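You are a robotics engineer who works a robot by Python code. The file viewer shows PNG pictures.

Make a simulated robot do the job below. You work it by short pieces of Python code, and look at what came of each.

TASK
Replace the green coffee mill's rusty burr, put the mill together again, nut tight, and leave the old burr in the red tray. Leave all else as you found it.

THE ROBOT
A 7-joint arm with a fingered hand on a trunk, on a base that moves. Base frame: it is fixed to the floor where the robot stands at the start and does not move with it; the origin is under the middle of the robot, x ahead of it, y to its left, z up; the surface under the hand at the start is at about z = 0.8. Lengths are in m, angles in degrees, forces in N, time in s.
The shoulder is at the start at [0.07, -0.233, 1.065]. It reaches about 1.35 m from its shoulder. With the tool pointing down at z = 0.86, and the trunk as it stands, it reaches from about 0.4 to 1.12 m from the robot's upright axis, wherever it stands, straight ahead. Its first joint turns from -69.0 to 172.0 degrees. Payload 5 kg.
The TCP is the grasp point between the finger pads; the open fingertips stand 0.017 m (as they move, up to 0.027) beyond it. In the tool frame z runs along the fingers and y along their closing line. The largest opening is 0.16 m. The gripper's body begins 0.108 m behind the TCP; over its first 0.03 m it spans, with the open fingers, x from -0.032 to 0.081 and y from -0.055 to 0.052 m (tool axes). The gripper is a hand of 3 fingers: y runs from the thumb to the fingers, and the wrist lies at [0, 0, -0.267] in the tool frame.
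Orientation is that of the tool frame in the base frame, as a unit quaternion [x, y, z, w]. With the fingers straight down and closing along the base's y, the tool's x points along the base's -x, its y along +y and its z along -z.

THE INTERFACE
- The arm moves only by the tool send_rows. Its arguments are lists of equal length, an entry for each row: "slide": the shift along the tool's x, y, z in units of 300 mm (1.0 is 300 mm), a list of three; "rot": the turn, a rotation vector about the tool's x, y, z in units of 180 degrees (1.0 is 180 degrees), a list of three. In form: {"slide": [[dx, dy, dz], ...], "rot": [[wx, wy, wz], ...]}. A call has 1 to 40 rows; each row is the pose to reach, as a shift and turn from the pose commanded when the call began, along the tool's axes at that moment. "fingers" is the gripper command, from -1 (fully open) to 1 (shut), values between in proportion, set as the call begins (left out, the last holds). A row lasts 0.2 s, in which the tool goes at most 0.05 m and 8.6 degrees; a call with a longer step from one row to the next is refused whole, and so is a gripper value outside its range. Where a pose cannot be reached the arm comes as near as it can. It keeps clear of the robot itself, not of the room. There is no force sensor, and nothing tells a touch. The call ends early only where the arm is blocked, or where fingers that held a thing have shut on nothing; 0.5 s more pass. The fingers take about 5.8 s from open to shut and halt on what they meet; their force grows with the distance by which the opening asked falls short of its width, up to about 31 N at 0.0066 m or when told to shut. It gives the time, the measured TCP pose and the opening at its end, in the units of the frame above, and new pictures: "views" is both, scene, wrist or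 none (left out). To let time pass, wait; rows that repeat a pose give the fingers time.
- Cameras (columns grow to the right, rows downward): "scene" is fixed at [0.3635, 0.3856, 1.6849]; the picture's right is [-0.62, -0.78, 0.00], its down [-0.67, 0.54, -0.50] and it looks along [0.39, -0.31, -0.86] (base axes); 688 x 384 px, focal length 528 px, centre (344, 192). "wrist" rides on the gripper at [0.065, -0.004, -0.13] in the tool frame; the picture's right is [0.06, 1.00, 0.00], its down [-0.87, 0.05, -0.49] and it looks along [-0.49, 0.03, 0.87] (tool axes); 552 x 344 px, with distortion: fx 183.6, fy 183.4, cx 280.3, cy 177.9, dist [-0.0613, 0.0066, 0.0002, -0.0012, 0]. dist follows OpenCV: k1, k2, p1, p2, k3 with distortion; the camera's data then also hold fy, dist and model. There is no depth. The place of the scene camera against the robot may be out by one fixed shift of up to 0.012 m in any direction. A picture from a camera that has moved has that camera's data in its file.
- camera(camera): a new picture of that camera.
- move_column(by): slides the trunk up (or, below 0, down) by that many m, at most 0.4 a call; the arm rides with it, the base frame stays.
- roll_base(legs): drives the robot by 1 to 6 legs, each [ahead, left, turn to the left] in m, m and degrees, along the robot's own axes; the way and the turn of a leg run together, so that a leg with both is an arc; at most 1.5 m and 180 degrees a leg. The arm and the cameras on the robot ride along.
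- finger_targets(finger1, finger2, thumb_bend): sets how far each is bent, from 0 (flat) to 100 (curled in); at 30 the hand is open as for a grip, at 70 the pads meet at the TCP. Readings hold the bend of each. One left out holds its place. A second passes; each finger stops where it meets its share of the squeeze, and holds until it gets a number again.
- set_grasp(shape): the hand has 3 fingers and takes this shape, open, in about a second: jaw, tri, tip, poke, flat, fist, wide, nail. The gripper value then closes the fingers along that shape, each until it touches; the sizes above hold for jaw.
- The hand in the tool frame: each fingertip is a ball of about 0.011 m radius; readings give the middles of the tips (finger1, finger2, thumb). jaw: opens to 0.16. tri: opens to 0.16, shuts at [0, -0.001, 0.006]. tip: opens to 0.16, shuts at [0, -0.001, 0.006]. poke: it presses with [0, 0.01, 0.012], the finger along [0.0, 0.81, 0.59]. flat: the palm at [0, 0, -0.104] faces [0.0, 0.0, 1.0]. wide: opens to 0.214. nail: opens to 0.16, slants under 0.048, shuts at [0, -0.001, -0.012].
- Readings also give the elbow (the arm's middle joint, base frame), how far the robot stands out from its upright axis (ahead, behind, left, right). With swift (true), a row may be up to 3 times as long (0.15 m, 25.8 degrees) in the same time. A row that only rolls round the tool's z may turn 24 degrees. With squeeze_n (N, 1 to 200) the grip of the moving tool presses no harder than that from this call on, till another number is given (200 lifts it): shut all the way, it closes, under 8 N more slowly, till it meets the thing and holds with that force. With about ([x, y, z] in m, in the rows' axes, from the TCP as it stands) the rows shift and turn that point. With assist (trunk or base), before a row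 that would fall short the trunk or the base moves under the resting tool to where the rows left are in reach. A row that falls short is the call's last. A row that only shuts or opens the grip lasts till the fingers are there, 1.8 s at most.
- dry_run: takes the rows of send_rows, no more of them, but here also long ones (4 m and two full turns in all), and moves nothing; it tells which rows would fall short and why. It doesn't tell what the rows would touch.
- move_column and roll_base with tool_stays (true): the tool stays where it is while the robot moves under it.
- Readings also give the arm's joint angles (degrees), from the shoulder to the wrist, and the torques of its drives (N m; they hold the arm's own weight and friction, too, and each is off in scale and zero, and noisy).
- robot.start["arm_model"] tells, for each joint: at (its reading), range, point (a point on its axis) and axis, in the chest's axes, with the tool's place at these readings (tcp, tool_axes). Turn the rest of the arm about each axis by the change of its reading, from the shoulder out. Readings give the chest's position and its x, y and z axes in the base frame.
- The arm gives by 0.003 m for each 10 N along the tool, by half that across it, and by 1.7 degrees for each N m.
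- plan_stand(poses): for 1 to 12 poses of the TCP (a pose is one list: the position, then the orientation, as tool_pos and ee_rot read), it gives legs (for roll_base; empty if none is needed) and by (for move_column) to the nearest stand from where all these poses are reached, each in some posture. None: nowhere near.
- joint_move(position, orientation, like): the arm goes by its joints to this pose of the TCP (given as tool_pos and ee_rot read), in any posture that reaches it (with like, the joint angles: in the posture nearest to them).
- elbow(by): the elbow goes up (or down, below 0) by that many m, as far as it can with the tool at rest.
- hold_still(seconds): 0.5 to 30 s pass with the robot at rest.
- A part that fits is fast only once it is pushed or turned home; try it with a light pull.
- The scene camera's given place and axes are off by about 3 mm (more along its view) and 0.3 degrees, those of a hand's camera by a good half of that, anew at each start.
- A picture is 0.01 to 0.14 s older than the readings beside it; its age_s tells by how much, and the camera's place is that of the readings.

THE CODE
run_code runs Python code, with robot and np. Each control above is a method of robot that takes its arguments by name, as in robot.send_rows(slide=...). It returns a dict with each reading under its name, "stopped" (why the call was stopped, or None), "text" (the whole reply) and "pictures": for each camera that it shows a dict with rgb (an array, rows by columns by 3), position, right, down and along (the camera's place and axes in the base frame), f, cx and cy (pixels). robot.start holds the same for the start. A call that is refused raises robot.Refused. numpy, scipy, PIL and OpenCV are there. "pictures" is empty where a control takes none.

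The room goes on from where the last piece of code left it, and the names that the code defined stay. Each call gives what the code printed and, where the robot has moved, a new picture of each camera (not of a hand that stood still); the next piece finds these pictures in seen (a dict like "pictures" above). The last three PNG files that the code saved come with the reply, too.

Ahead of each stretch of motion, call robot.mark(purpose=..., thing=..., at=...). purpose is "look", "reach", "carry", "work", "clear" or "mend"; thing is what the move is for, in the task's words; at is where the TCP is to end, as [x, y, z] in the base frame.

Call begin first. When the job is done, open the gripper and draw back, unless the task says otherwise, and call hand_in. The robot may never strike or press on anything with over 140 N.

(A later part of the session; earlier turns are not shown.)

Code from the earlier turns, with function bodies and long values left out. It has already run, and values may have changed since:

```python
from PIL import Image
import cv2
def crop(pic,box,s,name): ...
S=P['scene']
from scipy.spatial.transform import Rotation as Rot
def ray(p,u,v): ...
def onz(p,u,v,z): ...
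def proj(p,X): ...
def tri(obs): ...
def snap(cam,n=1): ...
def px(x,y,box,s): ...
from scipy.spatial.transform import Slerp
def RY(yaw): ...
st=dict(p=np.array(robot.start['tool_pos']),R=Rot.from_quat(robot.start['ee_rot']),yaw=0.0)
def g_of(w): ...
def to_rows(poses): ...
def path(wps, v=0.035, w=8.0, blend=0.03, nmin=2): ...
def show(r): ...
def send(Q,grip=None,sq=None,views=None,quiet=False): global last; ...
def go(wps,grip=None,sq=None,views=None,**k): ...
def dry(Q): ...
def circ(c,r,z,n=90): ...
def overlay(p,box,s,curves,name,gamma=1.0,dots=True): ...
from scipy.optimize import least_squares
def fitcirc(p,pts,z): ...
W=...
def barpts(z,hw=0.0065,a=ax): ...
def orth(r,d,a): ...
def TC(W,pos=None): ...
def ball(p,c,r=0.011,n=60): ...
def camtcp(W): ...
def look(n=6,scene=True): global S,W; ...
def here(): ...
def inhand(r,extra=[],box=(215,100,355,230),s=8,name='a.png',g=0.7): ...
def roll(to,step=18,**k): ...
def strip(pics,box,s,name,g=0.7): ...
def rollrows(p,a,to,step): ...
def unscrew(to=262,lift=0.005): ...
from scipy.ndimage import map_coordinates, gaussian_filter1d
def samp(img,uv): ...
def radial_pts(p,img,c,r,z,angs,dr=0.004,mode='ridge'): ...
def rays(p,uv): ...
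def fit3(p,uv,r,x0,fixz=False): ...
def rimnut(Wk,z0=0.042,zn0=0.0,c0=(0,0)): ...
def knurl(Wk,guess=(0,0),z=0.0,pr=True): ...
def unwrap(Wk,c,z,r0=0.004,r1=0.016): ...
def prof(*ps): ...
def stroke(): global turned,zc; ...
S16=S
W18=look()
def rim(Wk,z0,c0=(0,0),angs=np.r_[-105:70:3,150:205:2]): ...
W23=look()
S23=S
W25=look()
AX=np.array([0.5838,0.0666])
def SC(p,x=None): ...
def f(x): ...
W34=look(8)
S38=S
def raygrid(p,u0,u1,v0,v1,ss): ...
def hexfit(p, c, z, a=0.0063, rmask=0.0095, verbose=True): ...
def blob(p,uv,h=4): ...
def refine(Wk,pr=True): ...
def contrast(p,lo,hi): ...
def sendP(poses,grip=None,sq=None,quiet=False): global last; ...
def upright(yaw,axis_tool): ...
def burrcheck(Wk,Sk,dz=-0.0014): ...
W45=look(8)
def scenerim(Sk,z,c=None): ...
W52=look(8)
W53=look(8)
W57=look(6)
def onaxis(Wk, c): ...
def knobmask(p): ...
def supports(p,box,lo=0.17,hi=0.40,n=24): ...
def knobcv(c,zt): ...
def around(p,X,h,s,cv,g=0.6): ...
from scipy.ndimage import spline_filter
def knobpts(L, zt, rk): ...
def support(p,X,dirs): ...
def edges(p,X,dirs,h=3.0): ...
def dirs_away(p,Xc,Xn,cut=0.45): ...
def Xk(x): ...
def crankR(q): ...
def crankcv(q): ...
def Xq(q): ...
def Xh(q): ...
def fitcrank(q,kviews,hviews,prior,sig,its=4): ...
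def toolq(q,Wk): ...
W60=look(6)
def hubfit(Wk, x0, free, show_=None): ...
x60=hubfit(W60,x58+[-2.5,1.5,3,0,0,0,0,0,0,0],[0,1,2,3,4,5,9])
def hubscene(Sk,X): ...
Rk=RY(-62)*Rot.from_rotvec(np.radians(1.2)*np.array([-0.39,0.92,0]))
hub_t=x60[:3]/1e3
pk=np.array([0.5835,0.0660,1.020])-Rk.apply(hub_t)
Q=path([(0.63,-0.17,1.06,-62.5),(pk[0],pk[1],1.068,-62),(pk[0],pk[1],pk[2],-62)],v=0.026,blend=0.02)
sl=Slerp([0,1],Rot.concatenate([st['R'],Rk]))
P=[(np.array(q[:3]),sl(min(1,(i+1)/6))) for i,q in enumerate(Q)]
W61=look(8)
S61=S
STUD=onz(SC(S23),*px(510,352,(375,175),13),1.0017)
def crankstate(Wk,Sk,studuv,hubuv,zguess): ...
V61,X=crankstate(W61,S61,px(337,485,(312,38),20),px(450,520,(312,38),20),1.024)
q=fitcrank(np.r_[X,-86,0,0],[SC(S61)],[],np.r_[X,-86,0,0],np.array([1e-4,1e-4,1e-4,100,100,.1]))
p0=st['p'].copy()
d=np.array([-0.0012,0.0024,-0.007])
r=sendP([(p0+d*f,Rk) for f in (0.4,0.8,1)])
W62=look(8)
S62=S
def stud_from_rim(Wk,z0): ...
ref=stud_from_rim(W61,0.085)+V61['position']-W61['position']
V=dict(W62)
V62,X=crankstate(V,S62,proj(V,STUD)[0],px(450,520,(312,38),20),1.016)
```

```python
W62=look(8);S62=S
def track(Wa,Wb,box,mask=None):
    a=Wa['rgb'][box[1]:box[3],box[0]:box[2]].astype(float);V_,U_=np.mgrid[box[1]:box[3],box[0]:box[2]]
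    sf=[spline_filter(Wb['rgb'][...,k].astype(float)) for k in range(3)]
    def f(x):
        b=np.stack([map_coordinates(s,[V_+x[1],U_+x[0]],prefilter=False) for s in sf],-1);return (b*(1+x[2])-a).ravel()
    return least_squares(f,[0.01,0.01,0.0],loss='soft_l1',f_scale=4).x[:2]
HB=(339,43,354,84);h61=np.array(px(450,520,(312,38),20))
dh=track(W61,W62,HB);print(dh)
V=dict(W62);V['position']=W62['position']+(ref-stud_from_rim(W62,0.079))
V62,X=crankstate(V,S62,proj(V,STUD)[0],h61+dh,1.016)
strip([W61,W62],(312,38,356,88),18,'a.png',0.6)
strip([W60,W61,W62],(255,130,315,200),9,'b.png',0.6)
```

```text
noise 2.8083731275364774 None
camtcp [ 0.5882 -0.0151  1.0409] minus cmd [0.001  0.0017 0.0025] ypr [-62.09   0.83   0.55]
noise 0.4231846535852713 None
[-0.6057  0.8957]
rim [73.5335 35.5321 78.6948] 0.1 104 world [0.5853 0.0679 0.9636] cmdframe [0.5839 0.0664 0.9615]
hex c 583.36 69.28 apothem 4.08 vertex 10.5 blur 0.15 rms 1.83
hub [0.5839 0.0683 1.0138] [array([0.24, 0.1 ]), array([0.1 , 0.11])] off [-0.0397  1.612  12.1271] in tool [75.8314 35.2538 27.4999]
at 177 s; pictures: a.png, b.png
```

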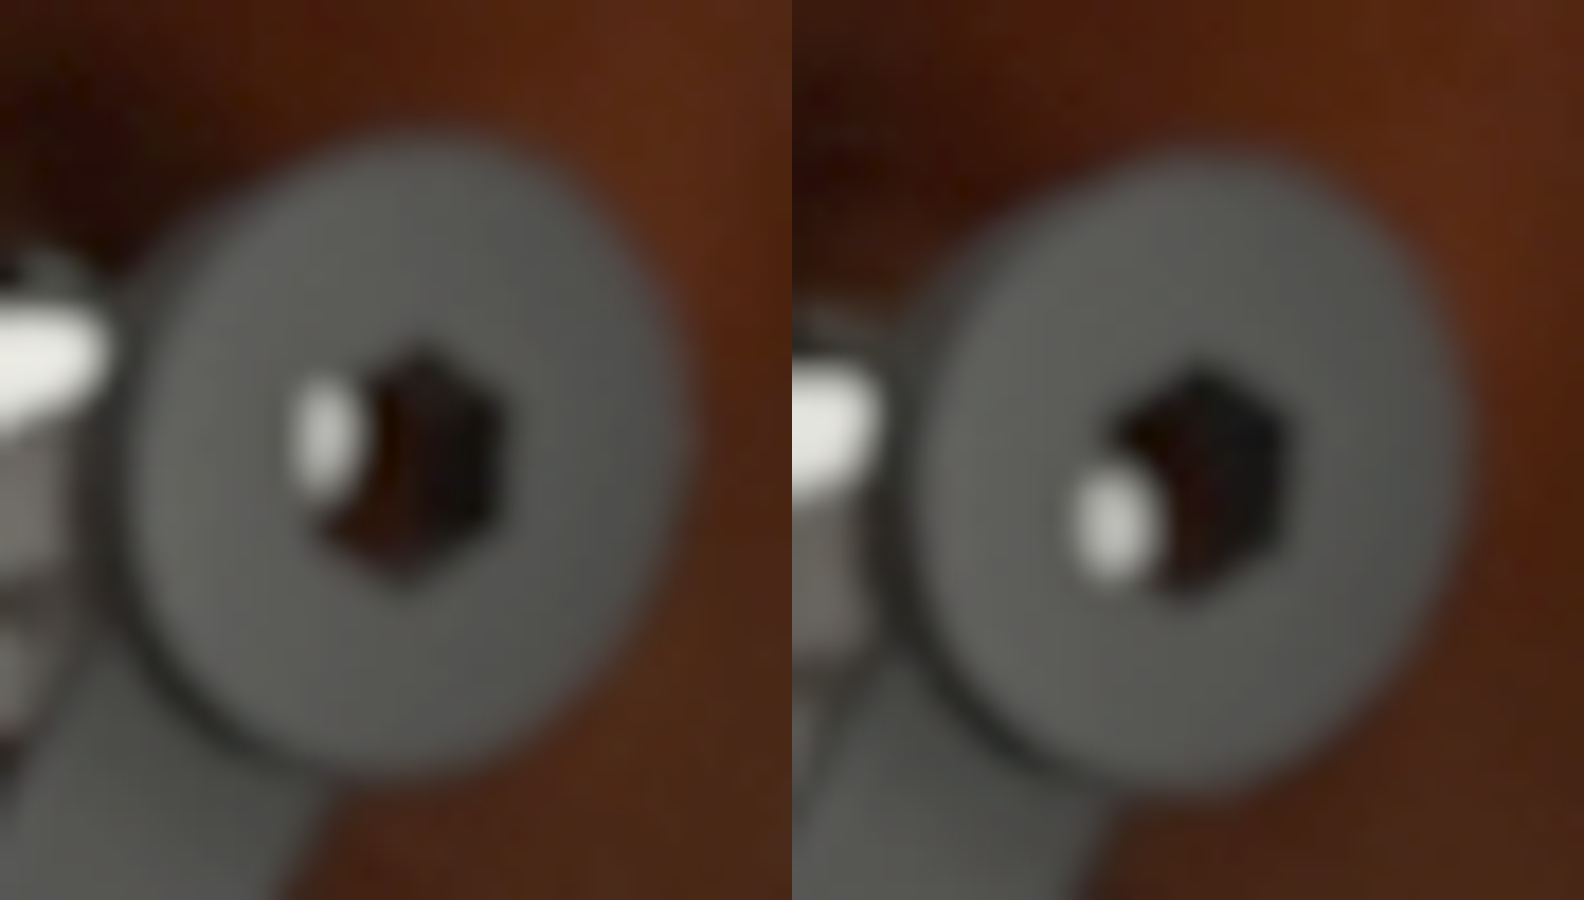

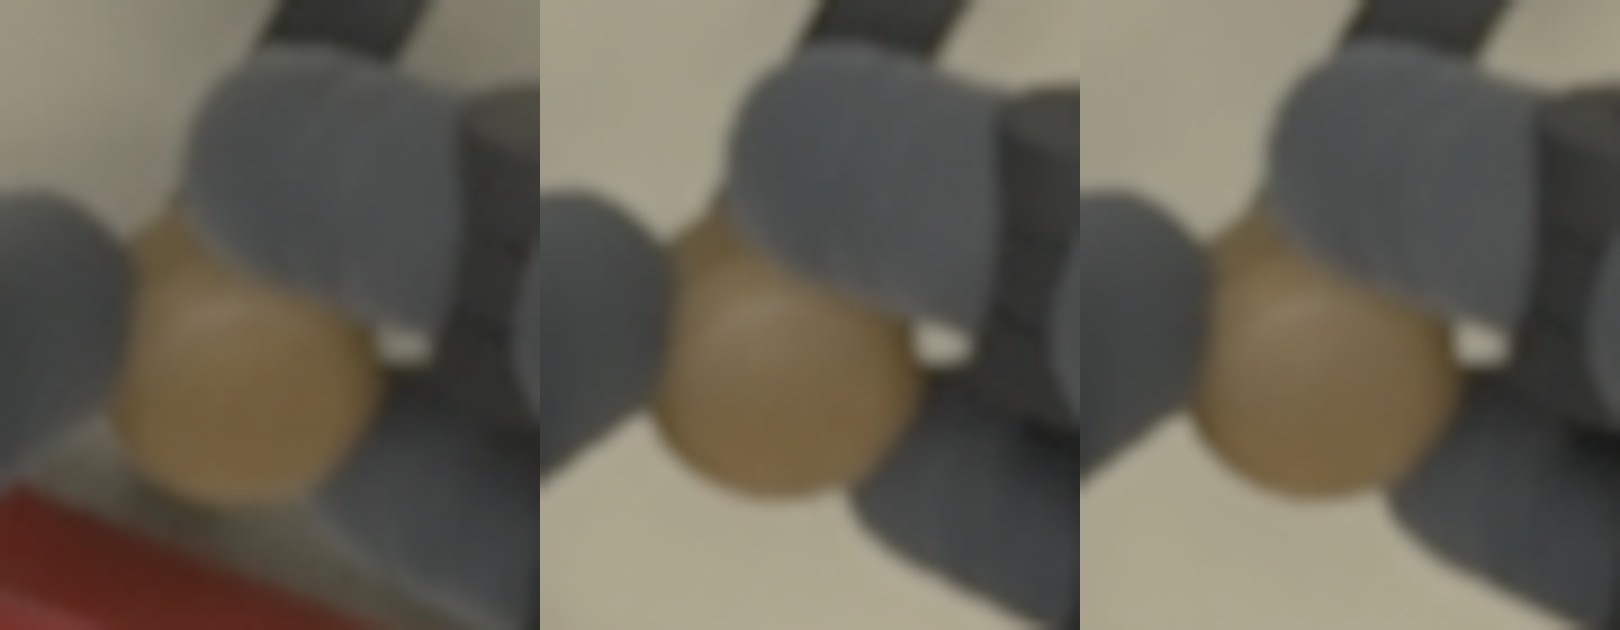

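```python
p0=st['p'].copy()
r=sendP([(p0+np.array([0.0001,-0.0016,dz]),Rk) for dz in (0,-0.002,-0.006,-0.010)])
W63=look(8);S63=S;r63=r
def crankcheck(z0,zg):
    dh=track(W61,W,HB);print('dh',dh)
    V=dict(W);V['position']=W['position']+(ref-stud_from_rim(W,z0))
    p,R=camtcp(V);Xw=onz(V,*(h61+dh),(p+R.apply(hub_t))[2]);print('hub by wrist',Xw,(Xw-STUD)*1e3)
    overlay(V,(312,38,356,88),18,[circ(STUD,0.003,1.0017)],'a.png',0.6)
    overlay(SC(S),(395,140,480,230),11,crankcv(np.r_[STUD[:2],Xw[2],-85.7,0,0])[:3],'b.png',0.55)
    return V
V63=crankcheck(0.069,1.004)
```

```text
t 178.0 stop None pos [0.589, -0.0162, 1.0295] cmd [ 0.5872 -0.0184  1.0284] ypr [-62.1    0.81   0.45] cyaw -62.0 w 0.0118
   q [140.4, 23.5, -110.8, 117.8, -67.5, 40.5, 156.4] tq [36.56, -2.46, 14.27, -12.92, 0.12, -0.28, 0.05] tips [[0.0151, 0.0063, 0.0048], [-0.0152, 0.0177, 0.0058], [-0.0004, -0.0192, 0.0038]] bend [72.0, 66.0, 65.0]
noise 3.9408546003739673 None
camtcp [ 0.588  -0.0183  1.0298] minus cmd [0.0008 0.0001 0.0014] ypr [-62.04   0.92   0.5 ]
noise 0.4228408379764212 None
dh [-0.5201  0.9519]
rim [75.043  35.9305 68.0499] 0.08 104 world [0.5846 0.066  0.9633] cmdframe [0.5836 0.0661 0.9621]
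hub by wrist [0.5841 0.0668 1.0035] [0.2172 0.1236 1.7622]
at 178 s; pictures: scene, wrist, a.png, b.png
```

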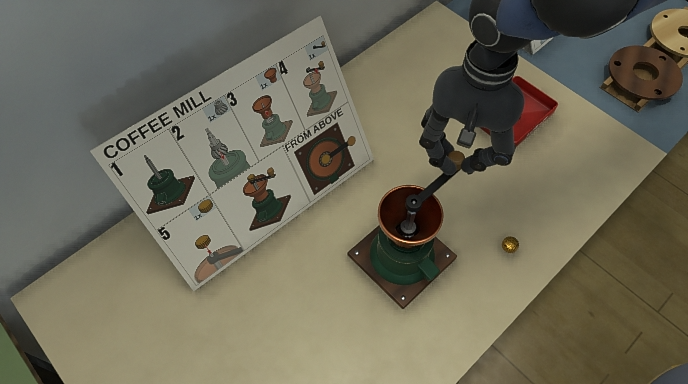

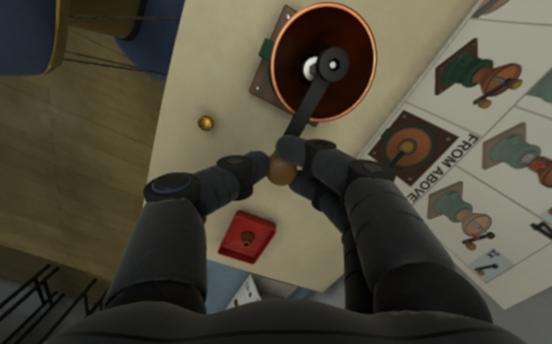

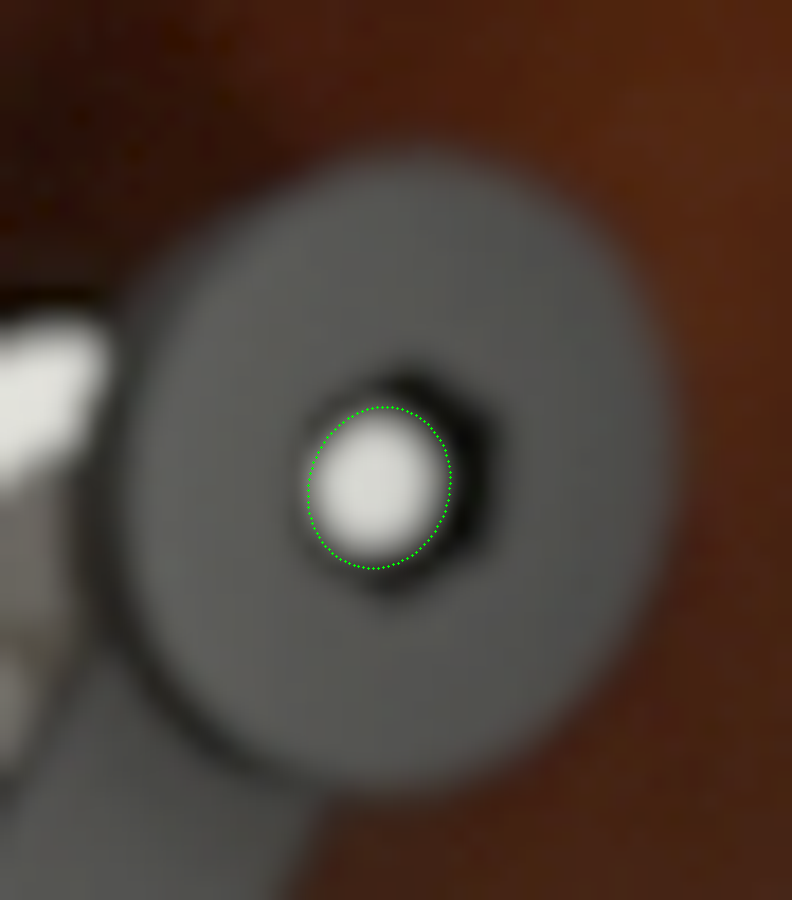

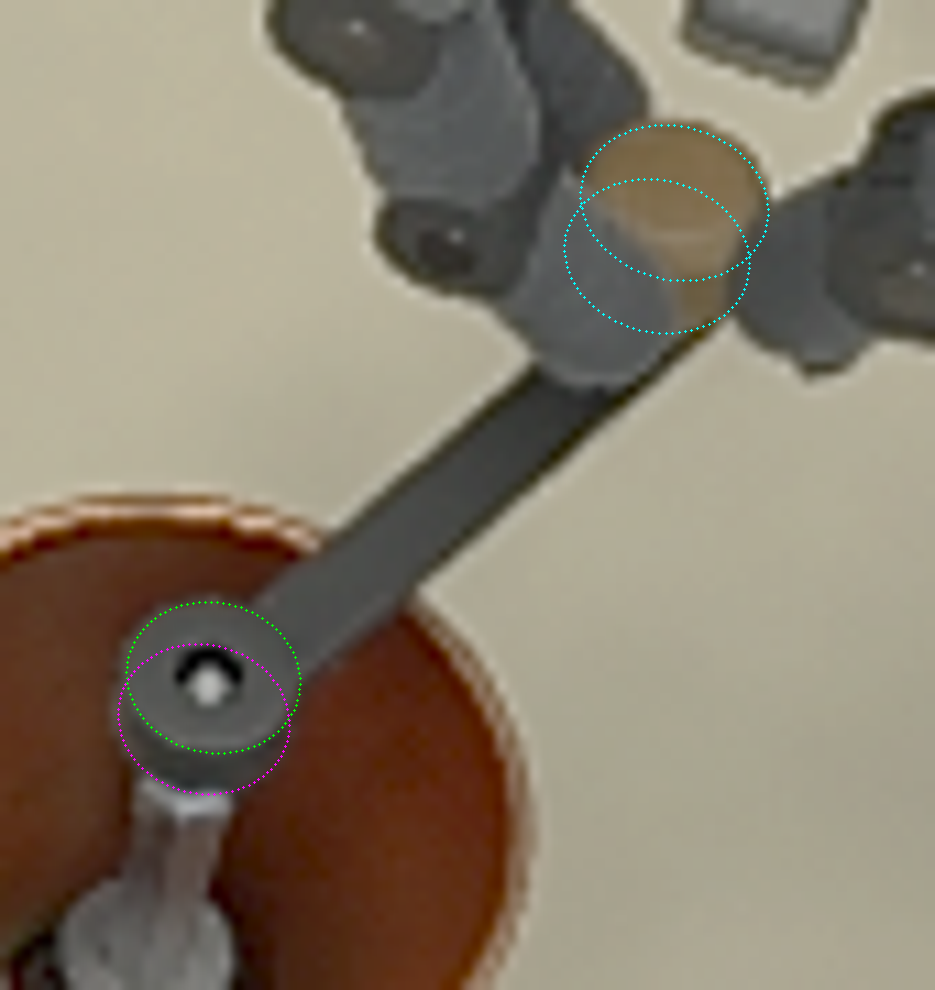

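```python
p0=st['p'].copy()
r=sendP([(p0+np.array([-0.0002,0,dz]),Rk) for dz in (-0.002,-0.005,-0.008,-0.011,-0.014,-0.0165)])
W64=look(8);S64=S;r64=r
V64=crankcheck(0.052,0.9887)
strip([S16,S64],(395,150,470,235),10,'c.png',0.55)
```

```text
t 179.6 stop None pos [0.5887, -0.0163, 1.0145] cmd [ 0.587  -0.0184  1.0119] ypr [-61.84   0.92   0.65] cyaw -62.0 w 0.0117
   q [139.5, 23.6, -111.3, 118.8, -66.4, 38.9, 157.3] tq [35.77, -1.71, 13.76, -12.05, 0.51, -0.26, 0.02] tips [[0.0145, 0.0051, 0.0051], [-0.0152, 0.0177, 0.0058], [-0.0004, -0.0192, 0.0038]] bend [72.0, 66.0, 65.0]
noise 5.452176209625747 None
camtcp [ 0.5885 -0.0179  1.015 ] minus cmd [0.0014 0.0006 0.0031] ypr [-62.04   0.93   0.67]
noise 0.4228622870235788 None
dh [3.0967 0.5256]
rim [75.373  36.2601 52.3125] 0.09 104 world [0.5853 0.0667 0.9644] cmdframe [0.5836 0.0662 0.9614]
hub by wrist [0.586  0.0683 0.9877] [  2.1289   1.6245 -13.9836]
at 180 s; pictures: scene, wrist, a.png, b.png, c.png
```

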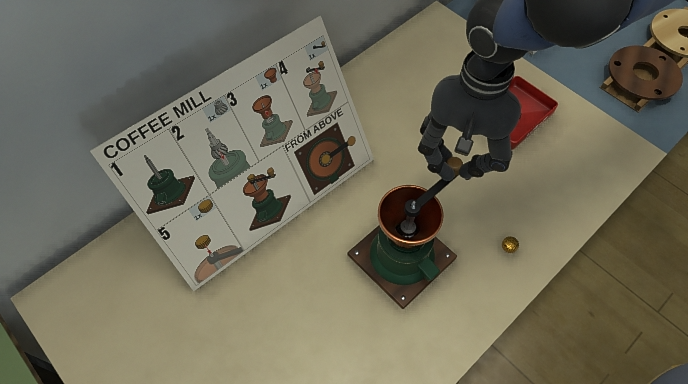

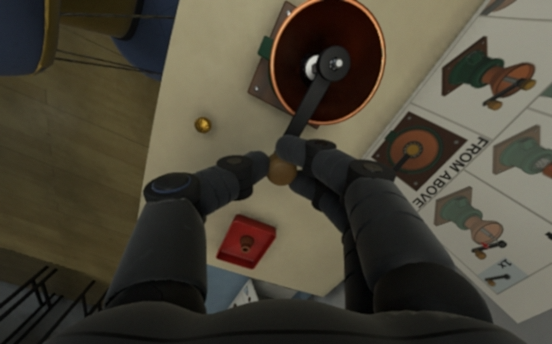

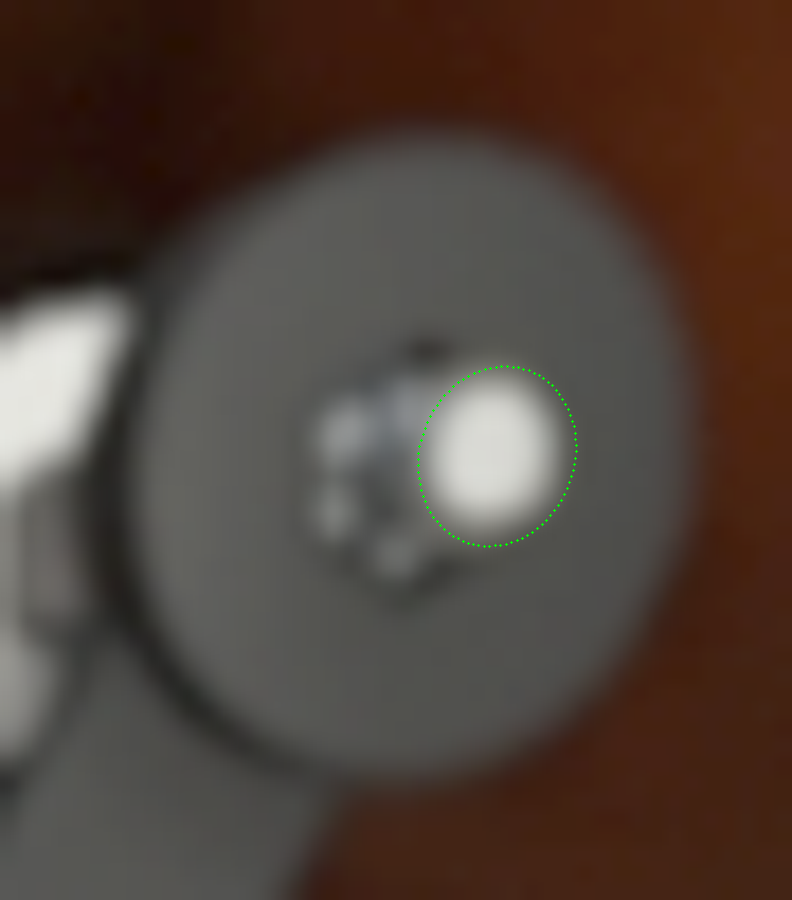

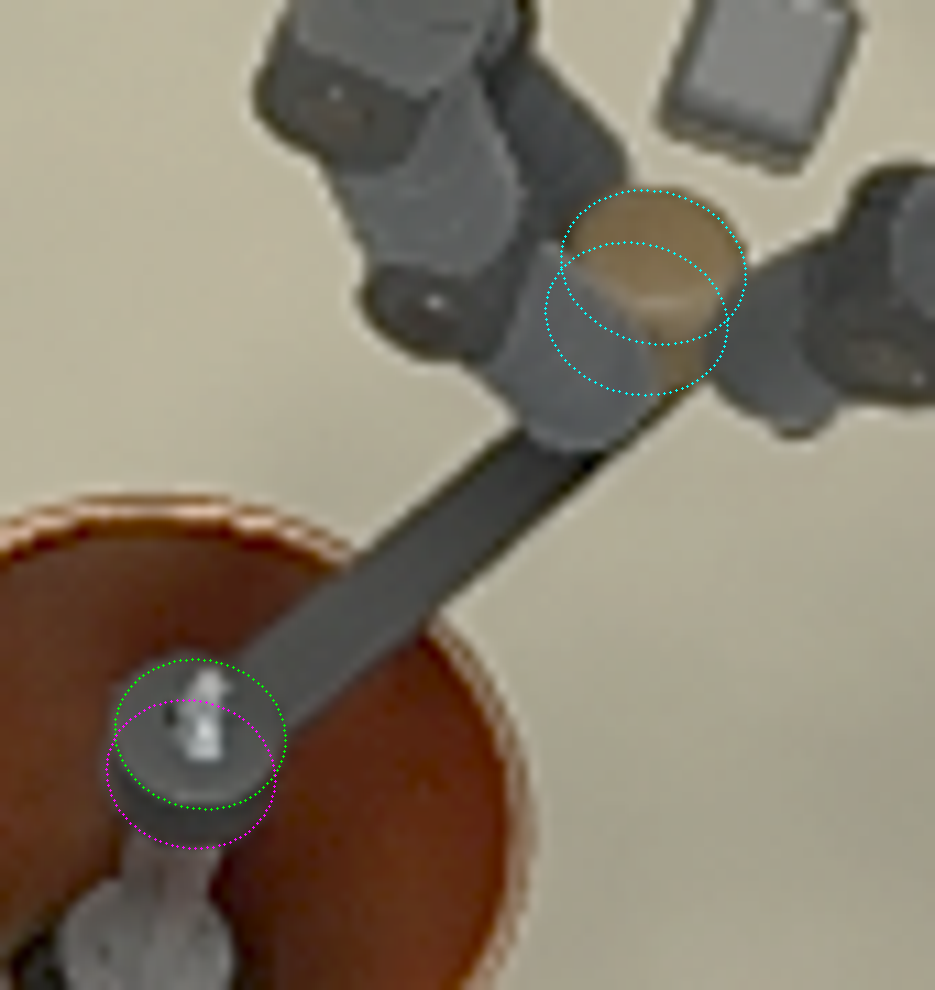

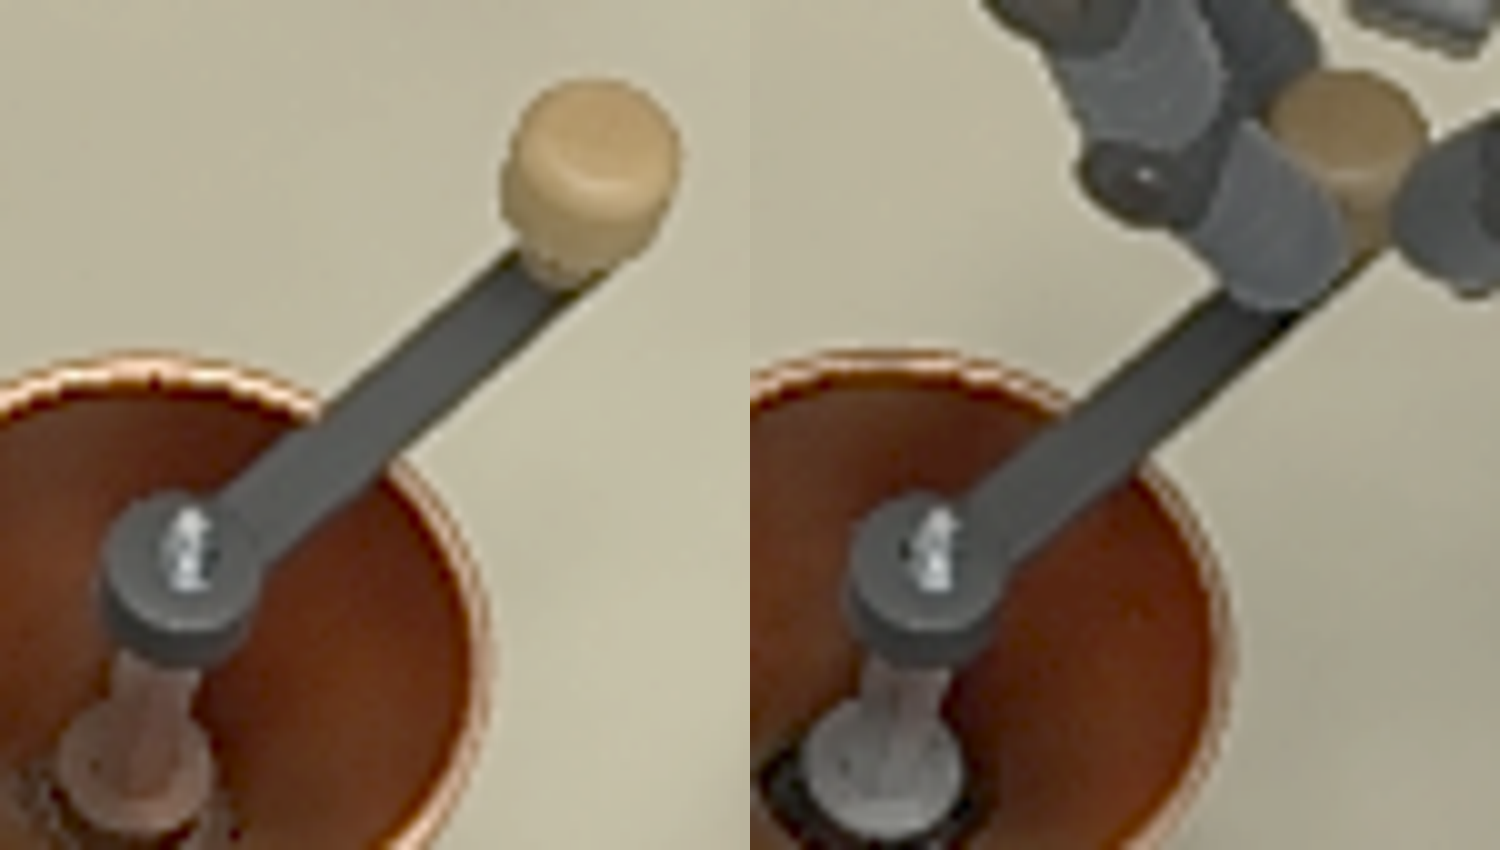

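```python
robot.mark(purpose='clear',thing='crank',at=st['p'].tolist())
r=sendP([(st['p'],Rk)],grip=0.042)
W65=look(6);S65=S;r65=r
strip([S16,S65],(395,150,470,235),10,'c.png',0.55)
def nutX(x): # cx,cy,zbottom,h,r,tiltx,tilty
    X=np.vstack([circ([0,0],x[4],0,48),circ([0,0],x[4],x[3],48)]);return X+x[:3]
a=np.radians(np.arange(0,360,10));DD=np.c_[np.cos(a),np.sin(a)]
def gold(p):
    im=p['rgb'].astype(float)+3;q=dict(p);g=np.clip((im[...,0]-im[...,2])/(im[...,0]+im[...,2])*400,1,255);q['rgb']=np.stack([g*g/255]*3,-1);return q
views=[W23,W25,W52,W53,W57,W18,W34,W45,SC(S38)]
x=np.array([0.4815,-0.100,0.8,0.013,0.014]);off=np.zeros((len(views),2))
for it in range(4):
    obs=[edges(gold(p),nutX(x)+np.r_[o,0],DD,4 if it==0 else 2) for p,o in zip(views,off)]
    def f(y):
        xx=np.r_[y[:2],0.8,y[2:4]];oo=y[4:].reshape(-1,2)
        return np.concatenate([support(p,nutX(xx)+np.r_[o,0],DD)[0]-e for p,e,o in zip(views,obs,oo)]+[y[4:]*200])
    s=least_squares(f,np.r_[x[:2],x[3:5],off.ravel()],loss='soft_l1',f_scale=0.3,x_scale=1e-3);x=np.r_[s.x[:2],0.8,s.x[2:4]];off=s.x[4:].reshape(-1,2)
print(x,s.fun.std(),off*1e3);NUT=x
cvn=lambda o:[circ(x[:2]+o,x[4],0.8),circ(x[:2]+o,x[4],0.8+x[3])]
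Image.fromarray(np.hstack([around(W57,x[:3]+[0,0,0.007],40,10,cvn(off[4])),around(W18,x[:3]+[0,0,0.007],25,16,cvn(off[5]))])).save('a.png')
```

```text
t 180.9 stop None pos [0.5887, -0.0161, 1.0144] cmd [ 0.587  -0.0184  1.0119] ypr [-62.1    0.92   0.65] cyaw -62.0 w 0.043
   q [139.5, 23.6, -111.3, 118.8, -66.4, 38.9, 157.3] tq [35.77, -2.42, 13.55, -12.32, 0.16, -0.19, 0.01] tips [[0.0144, 0.0315, 0.0055], [-0.0142, 0.0321, 0.0061], [-0.0003, -0.0328, 0.0053]] bend [60.0, 60.0, 59.0]
noise 3.0562077319802707 None
camtcp [ 0.5884 -0.0177  1.0149] minus cmd [0.0014 0.0007 0.003 ] ypr [-62.06   0.92   0.66]
noise 0.42440220243863047 None
[ 0.4777 -0.1005  0.8     0.0101  0.0137] 0.8917012508700913 [[-0.0738 -0.6722]
 [ 1.3886 -0.1448]
 [-1.0914 -0.0754]
 [ 1.6156 -0.845 ]
 [-0.298   0.4756]
 [ 2.7191  2.1732]
 [-0.186  -0.2417]
 [-1.6333 -0.2217]
 [-1.1129  0.3483]]
at 181 s; pictures: scene, wrist, c.png, a.png
```

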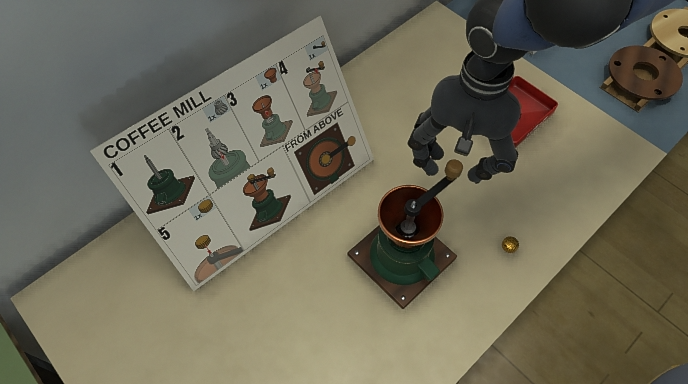

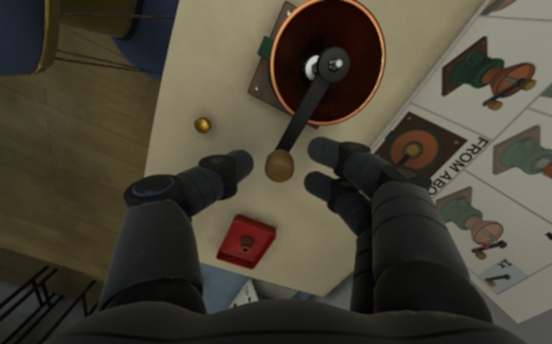

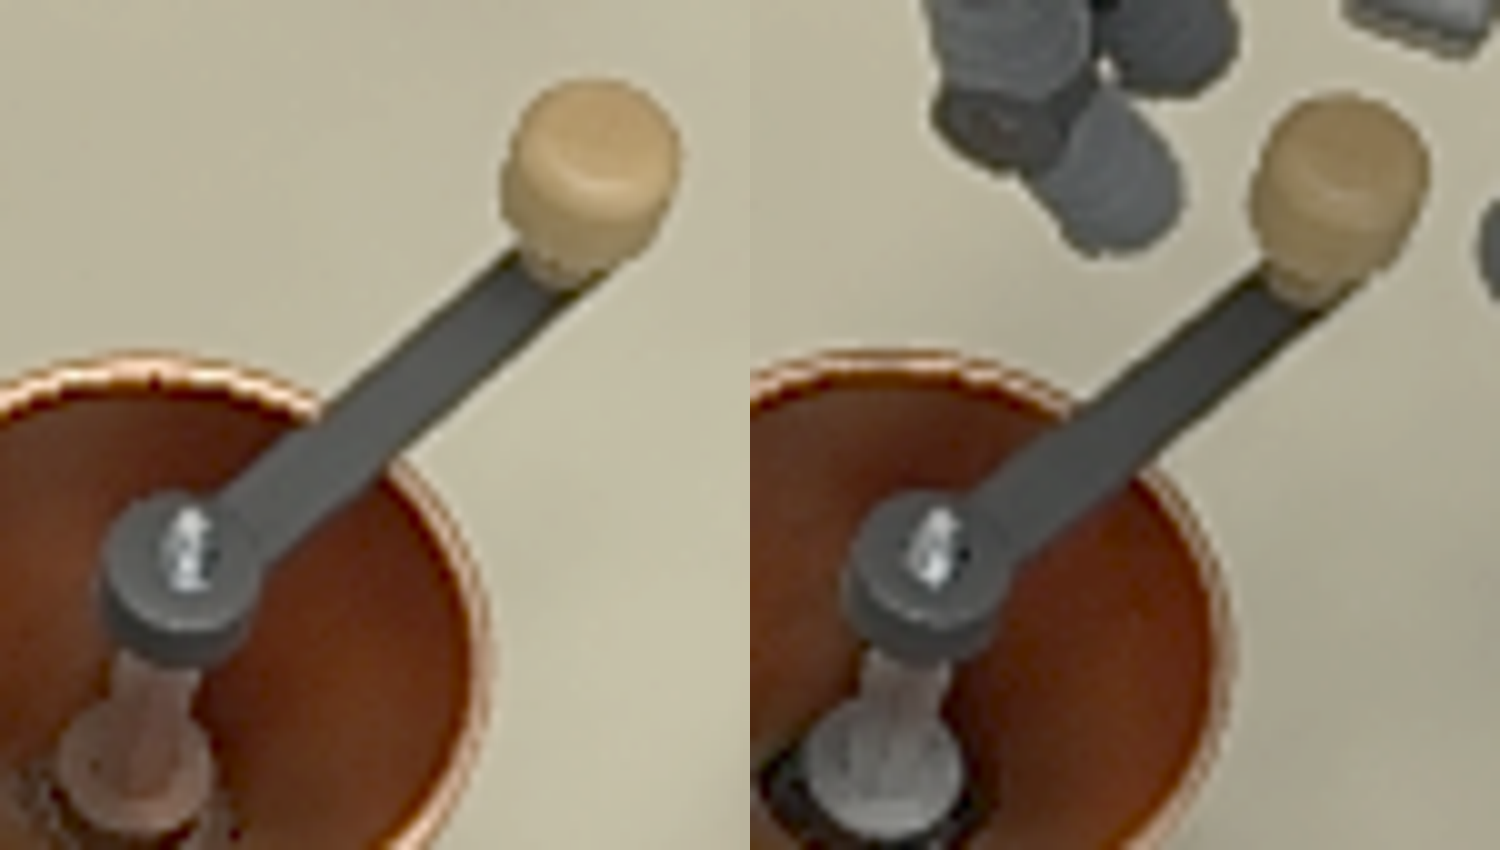

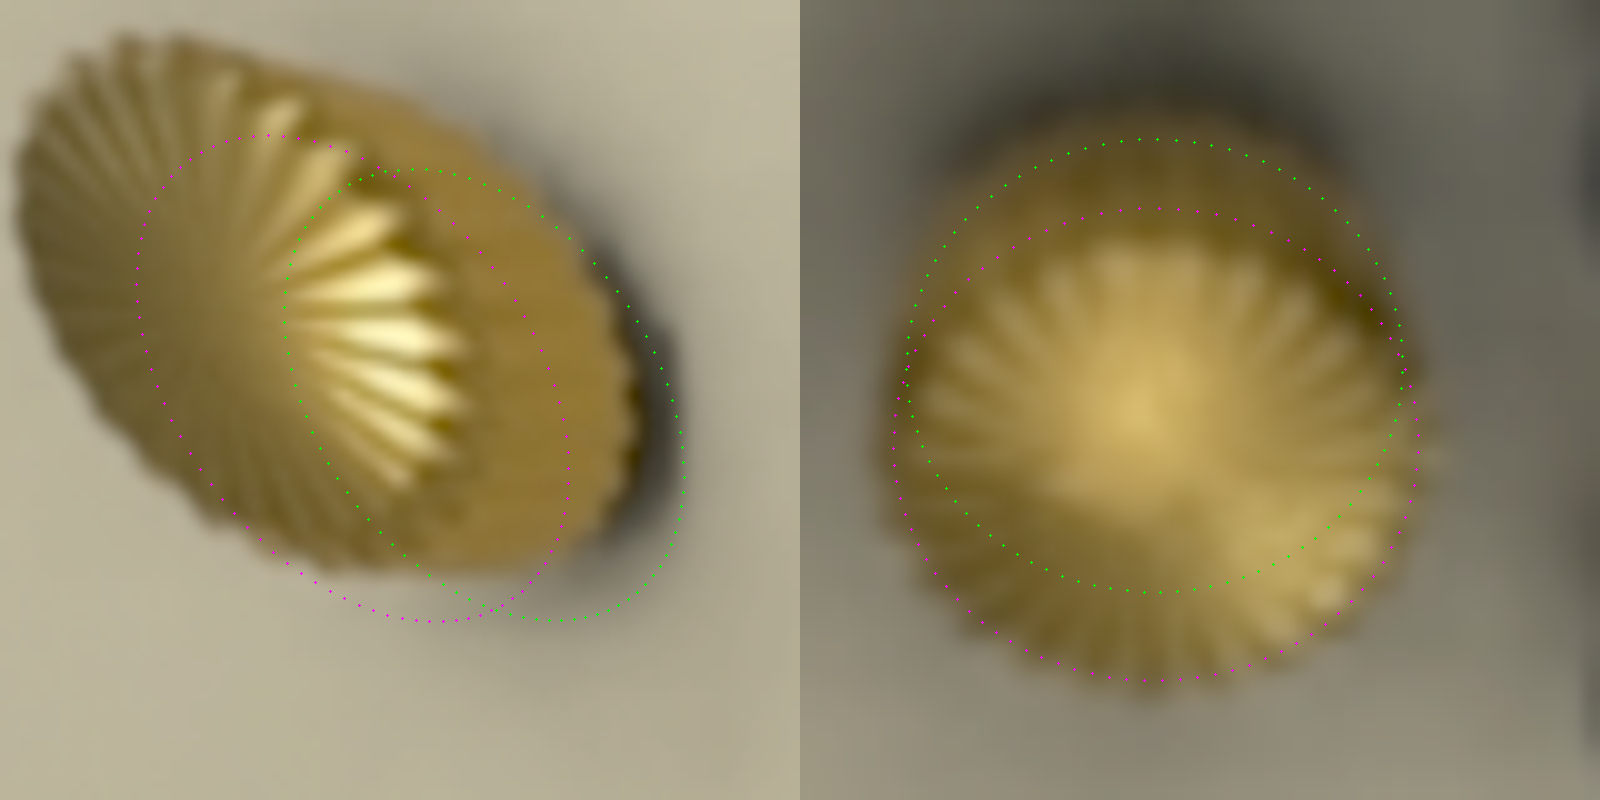

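```python
def goldhull(p,box):
    s=6;im=np.array(Image.fromarray(p['rgb']).crop(box).resize(((box[2]-box[0])*s,(box[3]-box[1])*s),Image.BICUBIC)).astype(float)+2
    g=(im[...,0]-im[...,2])/(im[...,0]+im[...,2]);m=(g>0.42).astype(np.uint8)
    n,l,stt,_=cv2.connectedComponentsWithStats(m);k=1+np.argmax(stt[1:,4]);v,u=np.nonzero(l==k)
    return ((np.c_[(u+0.5)/s-0.5+box[0],(v+0.5)/s-0.5+box[1]])@DD.T).max(0)
for p,box in [(W57,(35,5,125,85)),(W23,(75,10,150,80)),(W25,(45,5,130,85)),(W18,(255,135,305,190)),(W34,(410,58,455,102))]:
    e=goldhull(p,box)
    s=least_squares(lambda y:support(p,nutX(np.r_[y[:2],0.801,y[2:]]),DD)[0]-e,[0.48,-0.1,0.012,0.014],x_scale=1e-3);print(s.x,s.fun.std())
```

```text
[ 0.4752 -0.0973  0.0135  0.0136] 0.47328954467337375
[ 0.4745 -0.0975  0.013   0.0134] 0.3727953506295893
[ 0.4746 -0.0973  0.0135  0.0137] 0.4487377558465359
[ 0.481  -0.1002  0.0129  0.0135] 0.24064918571910351
[ 0.4783 -0.1003  0.0101  0.0132] 0.1320303385420272
at 181 s; pictures: none, as the robot has not moved
```

```python
robot.mark(purpose='reach',thing='nut',at=[0.481,-0.100,0.818])
p0=st['p'].copy()
Q=path([(p0[0],p0[1],1.058,-60),(0.48,-0.10,1.04,20),(0.48,-0.10,0.838,124)],v=0.028,w=8.3,blend=0.018)
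dry(Q);r=send(Q,grip=0.036)
W66=look(6);S66=S;r66=r
def nuttool(Wk,zb,box=(255,122,307,192),sel=None):
    e=goldhull(Wk,box);t=TC(Wk)
    s=least_squares(lambda y:(support(t,nutX(np.r_[y[:2],zb,-0.013,y[2]]),DD)[0]-e),[0,0,0.0135],x_scale=1e-3);print('nut tool',s.x*1e3,s.fun.std());return s.x
n=nuttool(W66,camtcp(W66)[0][2]-0.801);print(st['p']+st['R'].apply([n[0],n[1],0]))
```

```text
would fall short: row 25, 26 (row 25: joint 7 at its end (1 is at the shoulder); short by 0.006 m and 173.0 degrees; another posture of the arm reaches the last pose; with assist the robot looks for a place from which the rows are in reach)
fingertips at the last pose, as now bent (base frame): [[0.464, -0.128, 0.834], [0.446, -0.104, 0.834], [0.509, -0.08, 0.835]]
t 186.4 stop None pos [0.4799, -0.0978, 0.8379] cmd [ 0.48  -0.1    0.838] ypr [124.05  -0.21  -0.15] cyaw 124.0 w 0.0372
   q [135.6, 28.1, -122.0, 141.1, -54.9, 19.1, -16.6] tq [34.09, -5.6, 12.02, -7.21, 0.17, -0.25, 0.05] tips [[0.0149, 0.0281, 0.0054], [-0.0145, 0.0277, 0.0058], [-0.0002, -0.0293, 0.0038]] bend [61.0, 61.0, 60.0]
noise 5.196974651191502 None
camtcp [ 0.4804 -0.0997  0.8384] minus cmd [0.0004 0.0003 0.0004] ypr [124.1   -0.18  -0.14]
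noise 0.42350702014696384 None
nut tool [-3.3274  1.8312 13.2419] 0.2634523348960956
[ 0.4766 -0.0983  0.838 ]
at 186 s; pictures: scene, wrist
```

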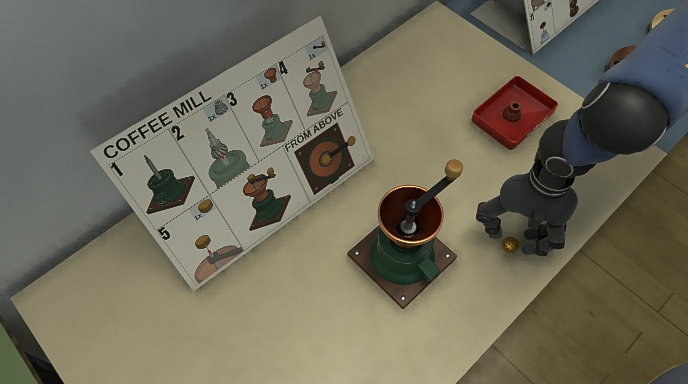

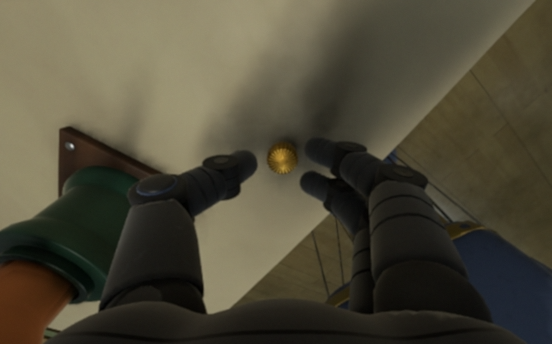

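```python
r=send([[0.478,-0.099,0.834,124],[0.4772,-0.0986,0.827,124],[0.4772,-0.0986,0.820,124],[0.4772,-0.0986,0.8165,124],[0.4772,-0.0986,0.8155,124]])
W67=look(6);S67=S;r67=r
n=nuttool(W67,camtcp(W67)[0][2]-0.801);zb=camtcp(W67)[0][2]-0.801
inhand(r,[circ(n[:2],0.0137,zb-0.013),circ(n[:2],0.0137,zb)])
```

```text
t 187.6 stop None pos [0.4794, -0.0965, 0.8195] cmd [ 0.4772 -0.0986  0.8155] ypr [124.05  -0.05  -0.1 ] cyaw 124 w 0.0373
   q [133.4, 27.5, -122.5, 141.5, -54.8, 16.3, -15.9] tq [32.94, -6.23, 11.87, -6.11, 0.43, -0.25, 0.03] tips [[0.0149, 0.0281, 0.0054], [-0.0145, 0.0277, 0.0058], [-0.0002, -0.0293, 0.0038]] bend [61.0, 61.0, 60.0]
noise 2.4898453718915845 None
camtcp [ 0.479  -0.0984  0.8185] minus cmd [0.0018 0.0002 0.003 ] ypr [123.94  -0.14  -0.06]
noise 0.4238060450985142 None
nut tool [-1.7901  0.7602 13.6404] 0.32862592368251153
at 188 s; pictures: scene, wrist, a.png
```

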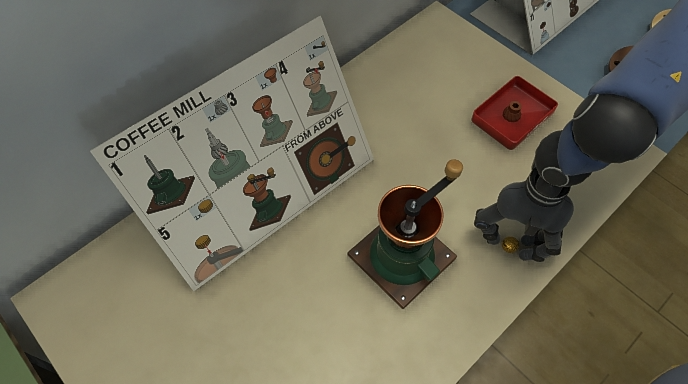

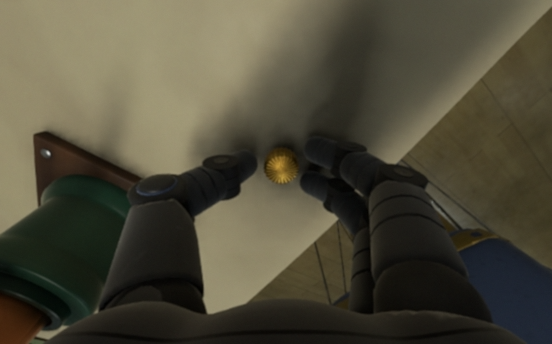

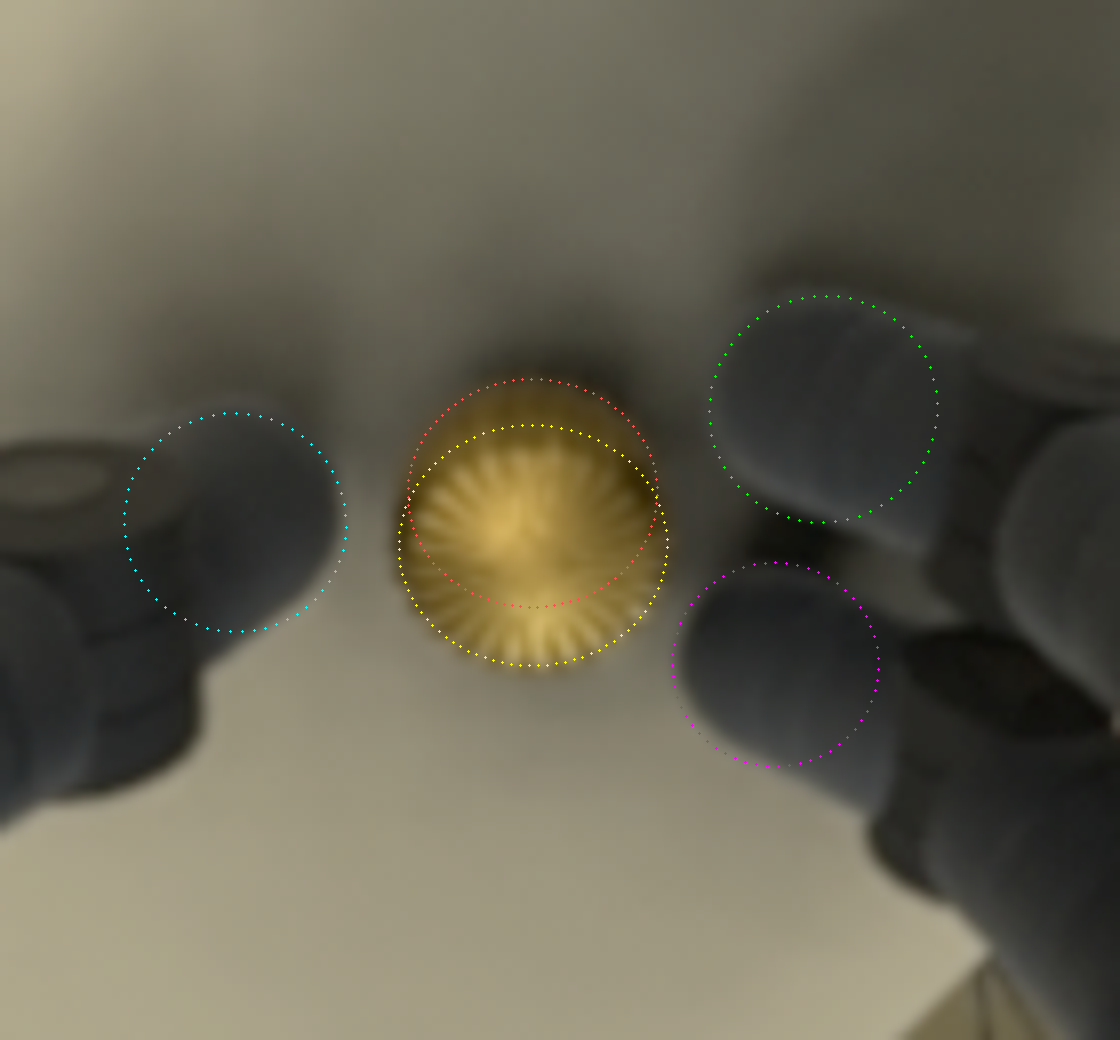

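```python
r=send([[0.476,-0.0972,0.816,124]]*7,grip=0,sq=6)
W68=look(4);S68=S
robot.mark(purpose='carry',thing='nut',at=[0.584,0.066,1.01])
if 0.015<r['grip_width']<0.026:
    r=send([[0.476,-0.0972,z,124] for z in (0.819,0.824,0.831,0.838)])
    W69=look(6);S69=S;r69=r
strip([W67,W68,W],(250,130,315,200),8.5,'a.png',0.7)
strip([S67,S68,S],(490,218,535,263),12,'b.png',0.7)
```

```text
t 189.3 stop None pos [0.4762, -0.095, 0.8191] cmd [ 0.476  -0.0972  0.816 ] ypr [124.05  -0.21  -0.15] cyaw 124 w 0.0197
   q [133.4, 27.3, -122.3, 141.6, -54.7, 16.3, -15.6] tq [33.44, -5.9, 11.4, -6.58, 0.01, -0.1, -0.02] tips [[0.015, 0.0189, 0.0066], [-0.0148, 0.0194, 0.0057], [0.0001, -0.0217, 0.0039]] bend [66.0, 66.0, 65.0]
noise 2.236974679303608 None
camtcp [ 0.4781 -0.0963  0.8184] minus cmd [0.0021 0.0009 0.0024] ypr [124.01  -0.12  -0.08]
noise 0.42354171713501293 None
t 190.6 stop None pos [0.4773, -0.0944, 0.8406] cmd [ 0.476  -0.0972  0.838 ] ypr [124.05  -0.21  -0.15] cyaw 124 w 0.0194
   q [135.6, 27.9, -121.6, 141.4, -54.8, 19.1, -15.8] tq [33.56, -4.63, 11.92, -6.9, -0.06, -0.24, -0.11] tips [[0.015, 0.0189, 0.0066], [-0.0148, 0.0173, 0.0057], [0.0001, -0.0217, 0.0039]] bend [66.0, 66.0, 65.0]
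noise 4.186416912362029 None
camtcp [ 0.4778 -0.0969  0.8397] minus cmd [0.0018 0.0003 0.0017] ypr [124.09  -0.14  -0.09]
noise 0.42323953791182173 None
at 191 s; pictures: scene, wrist, a.png, b.png
```

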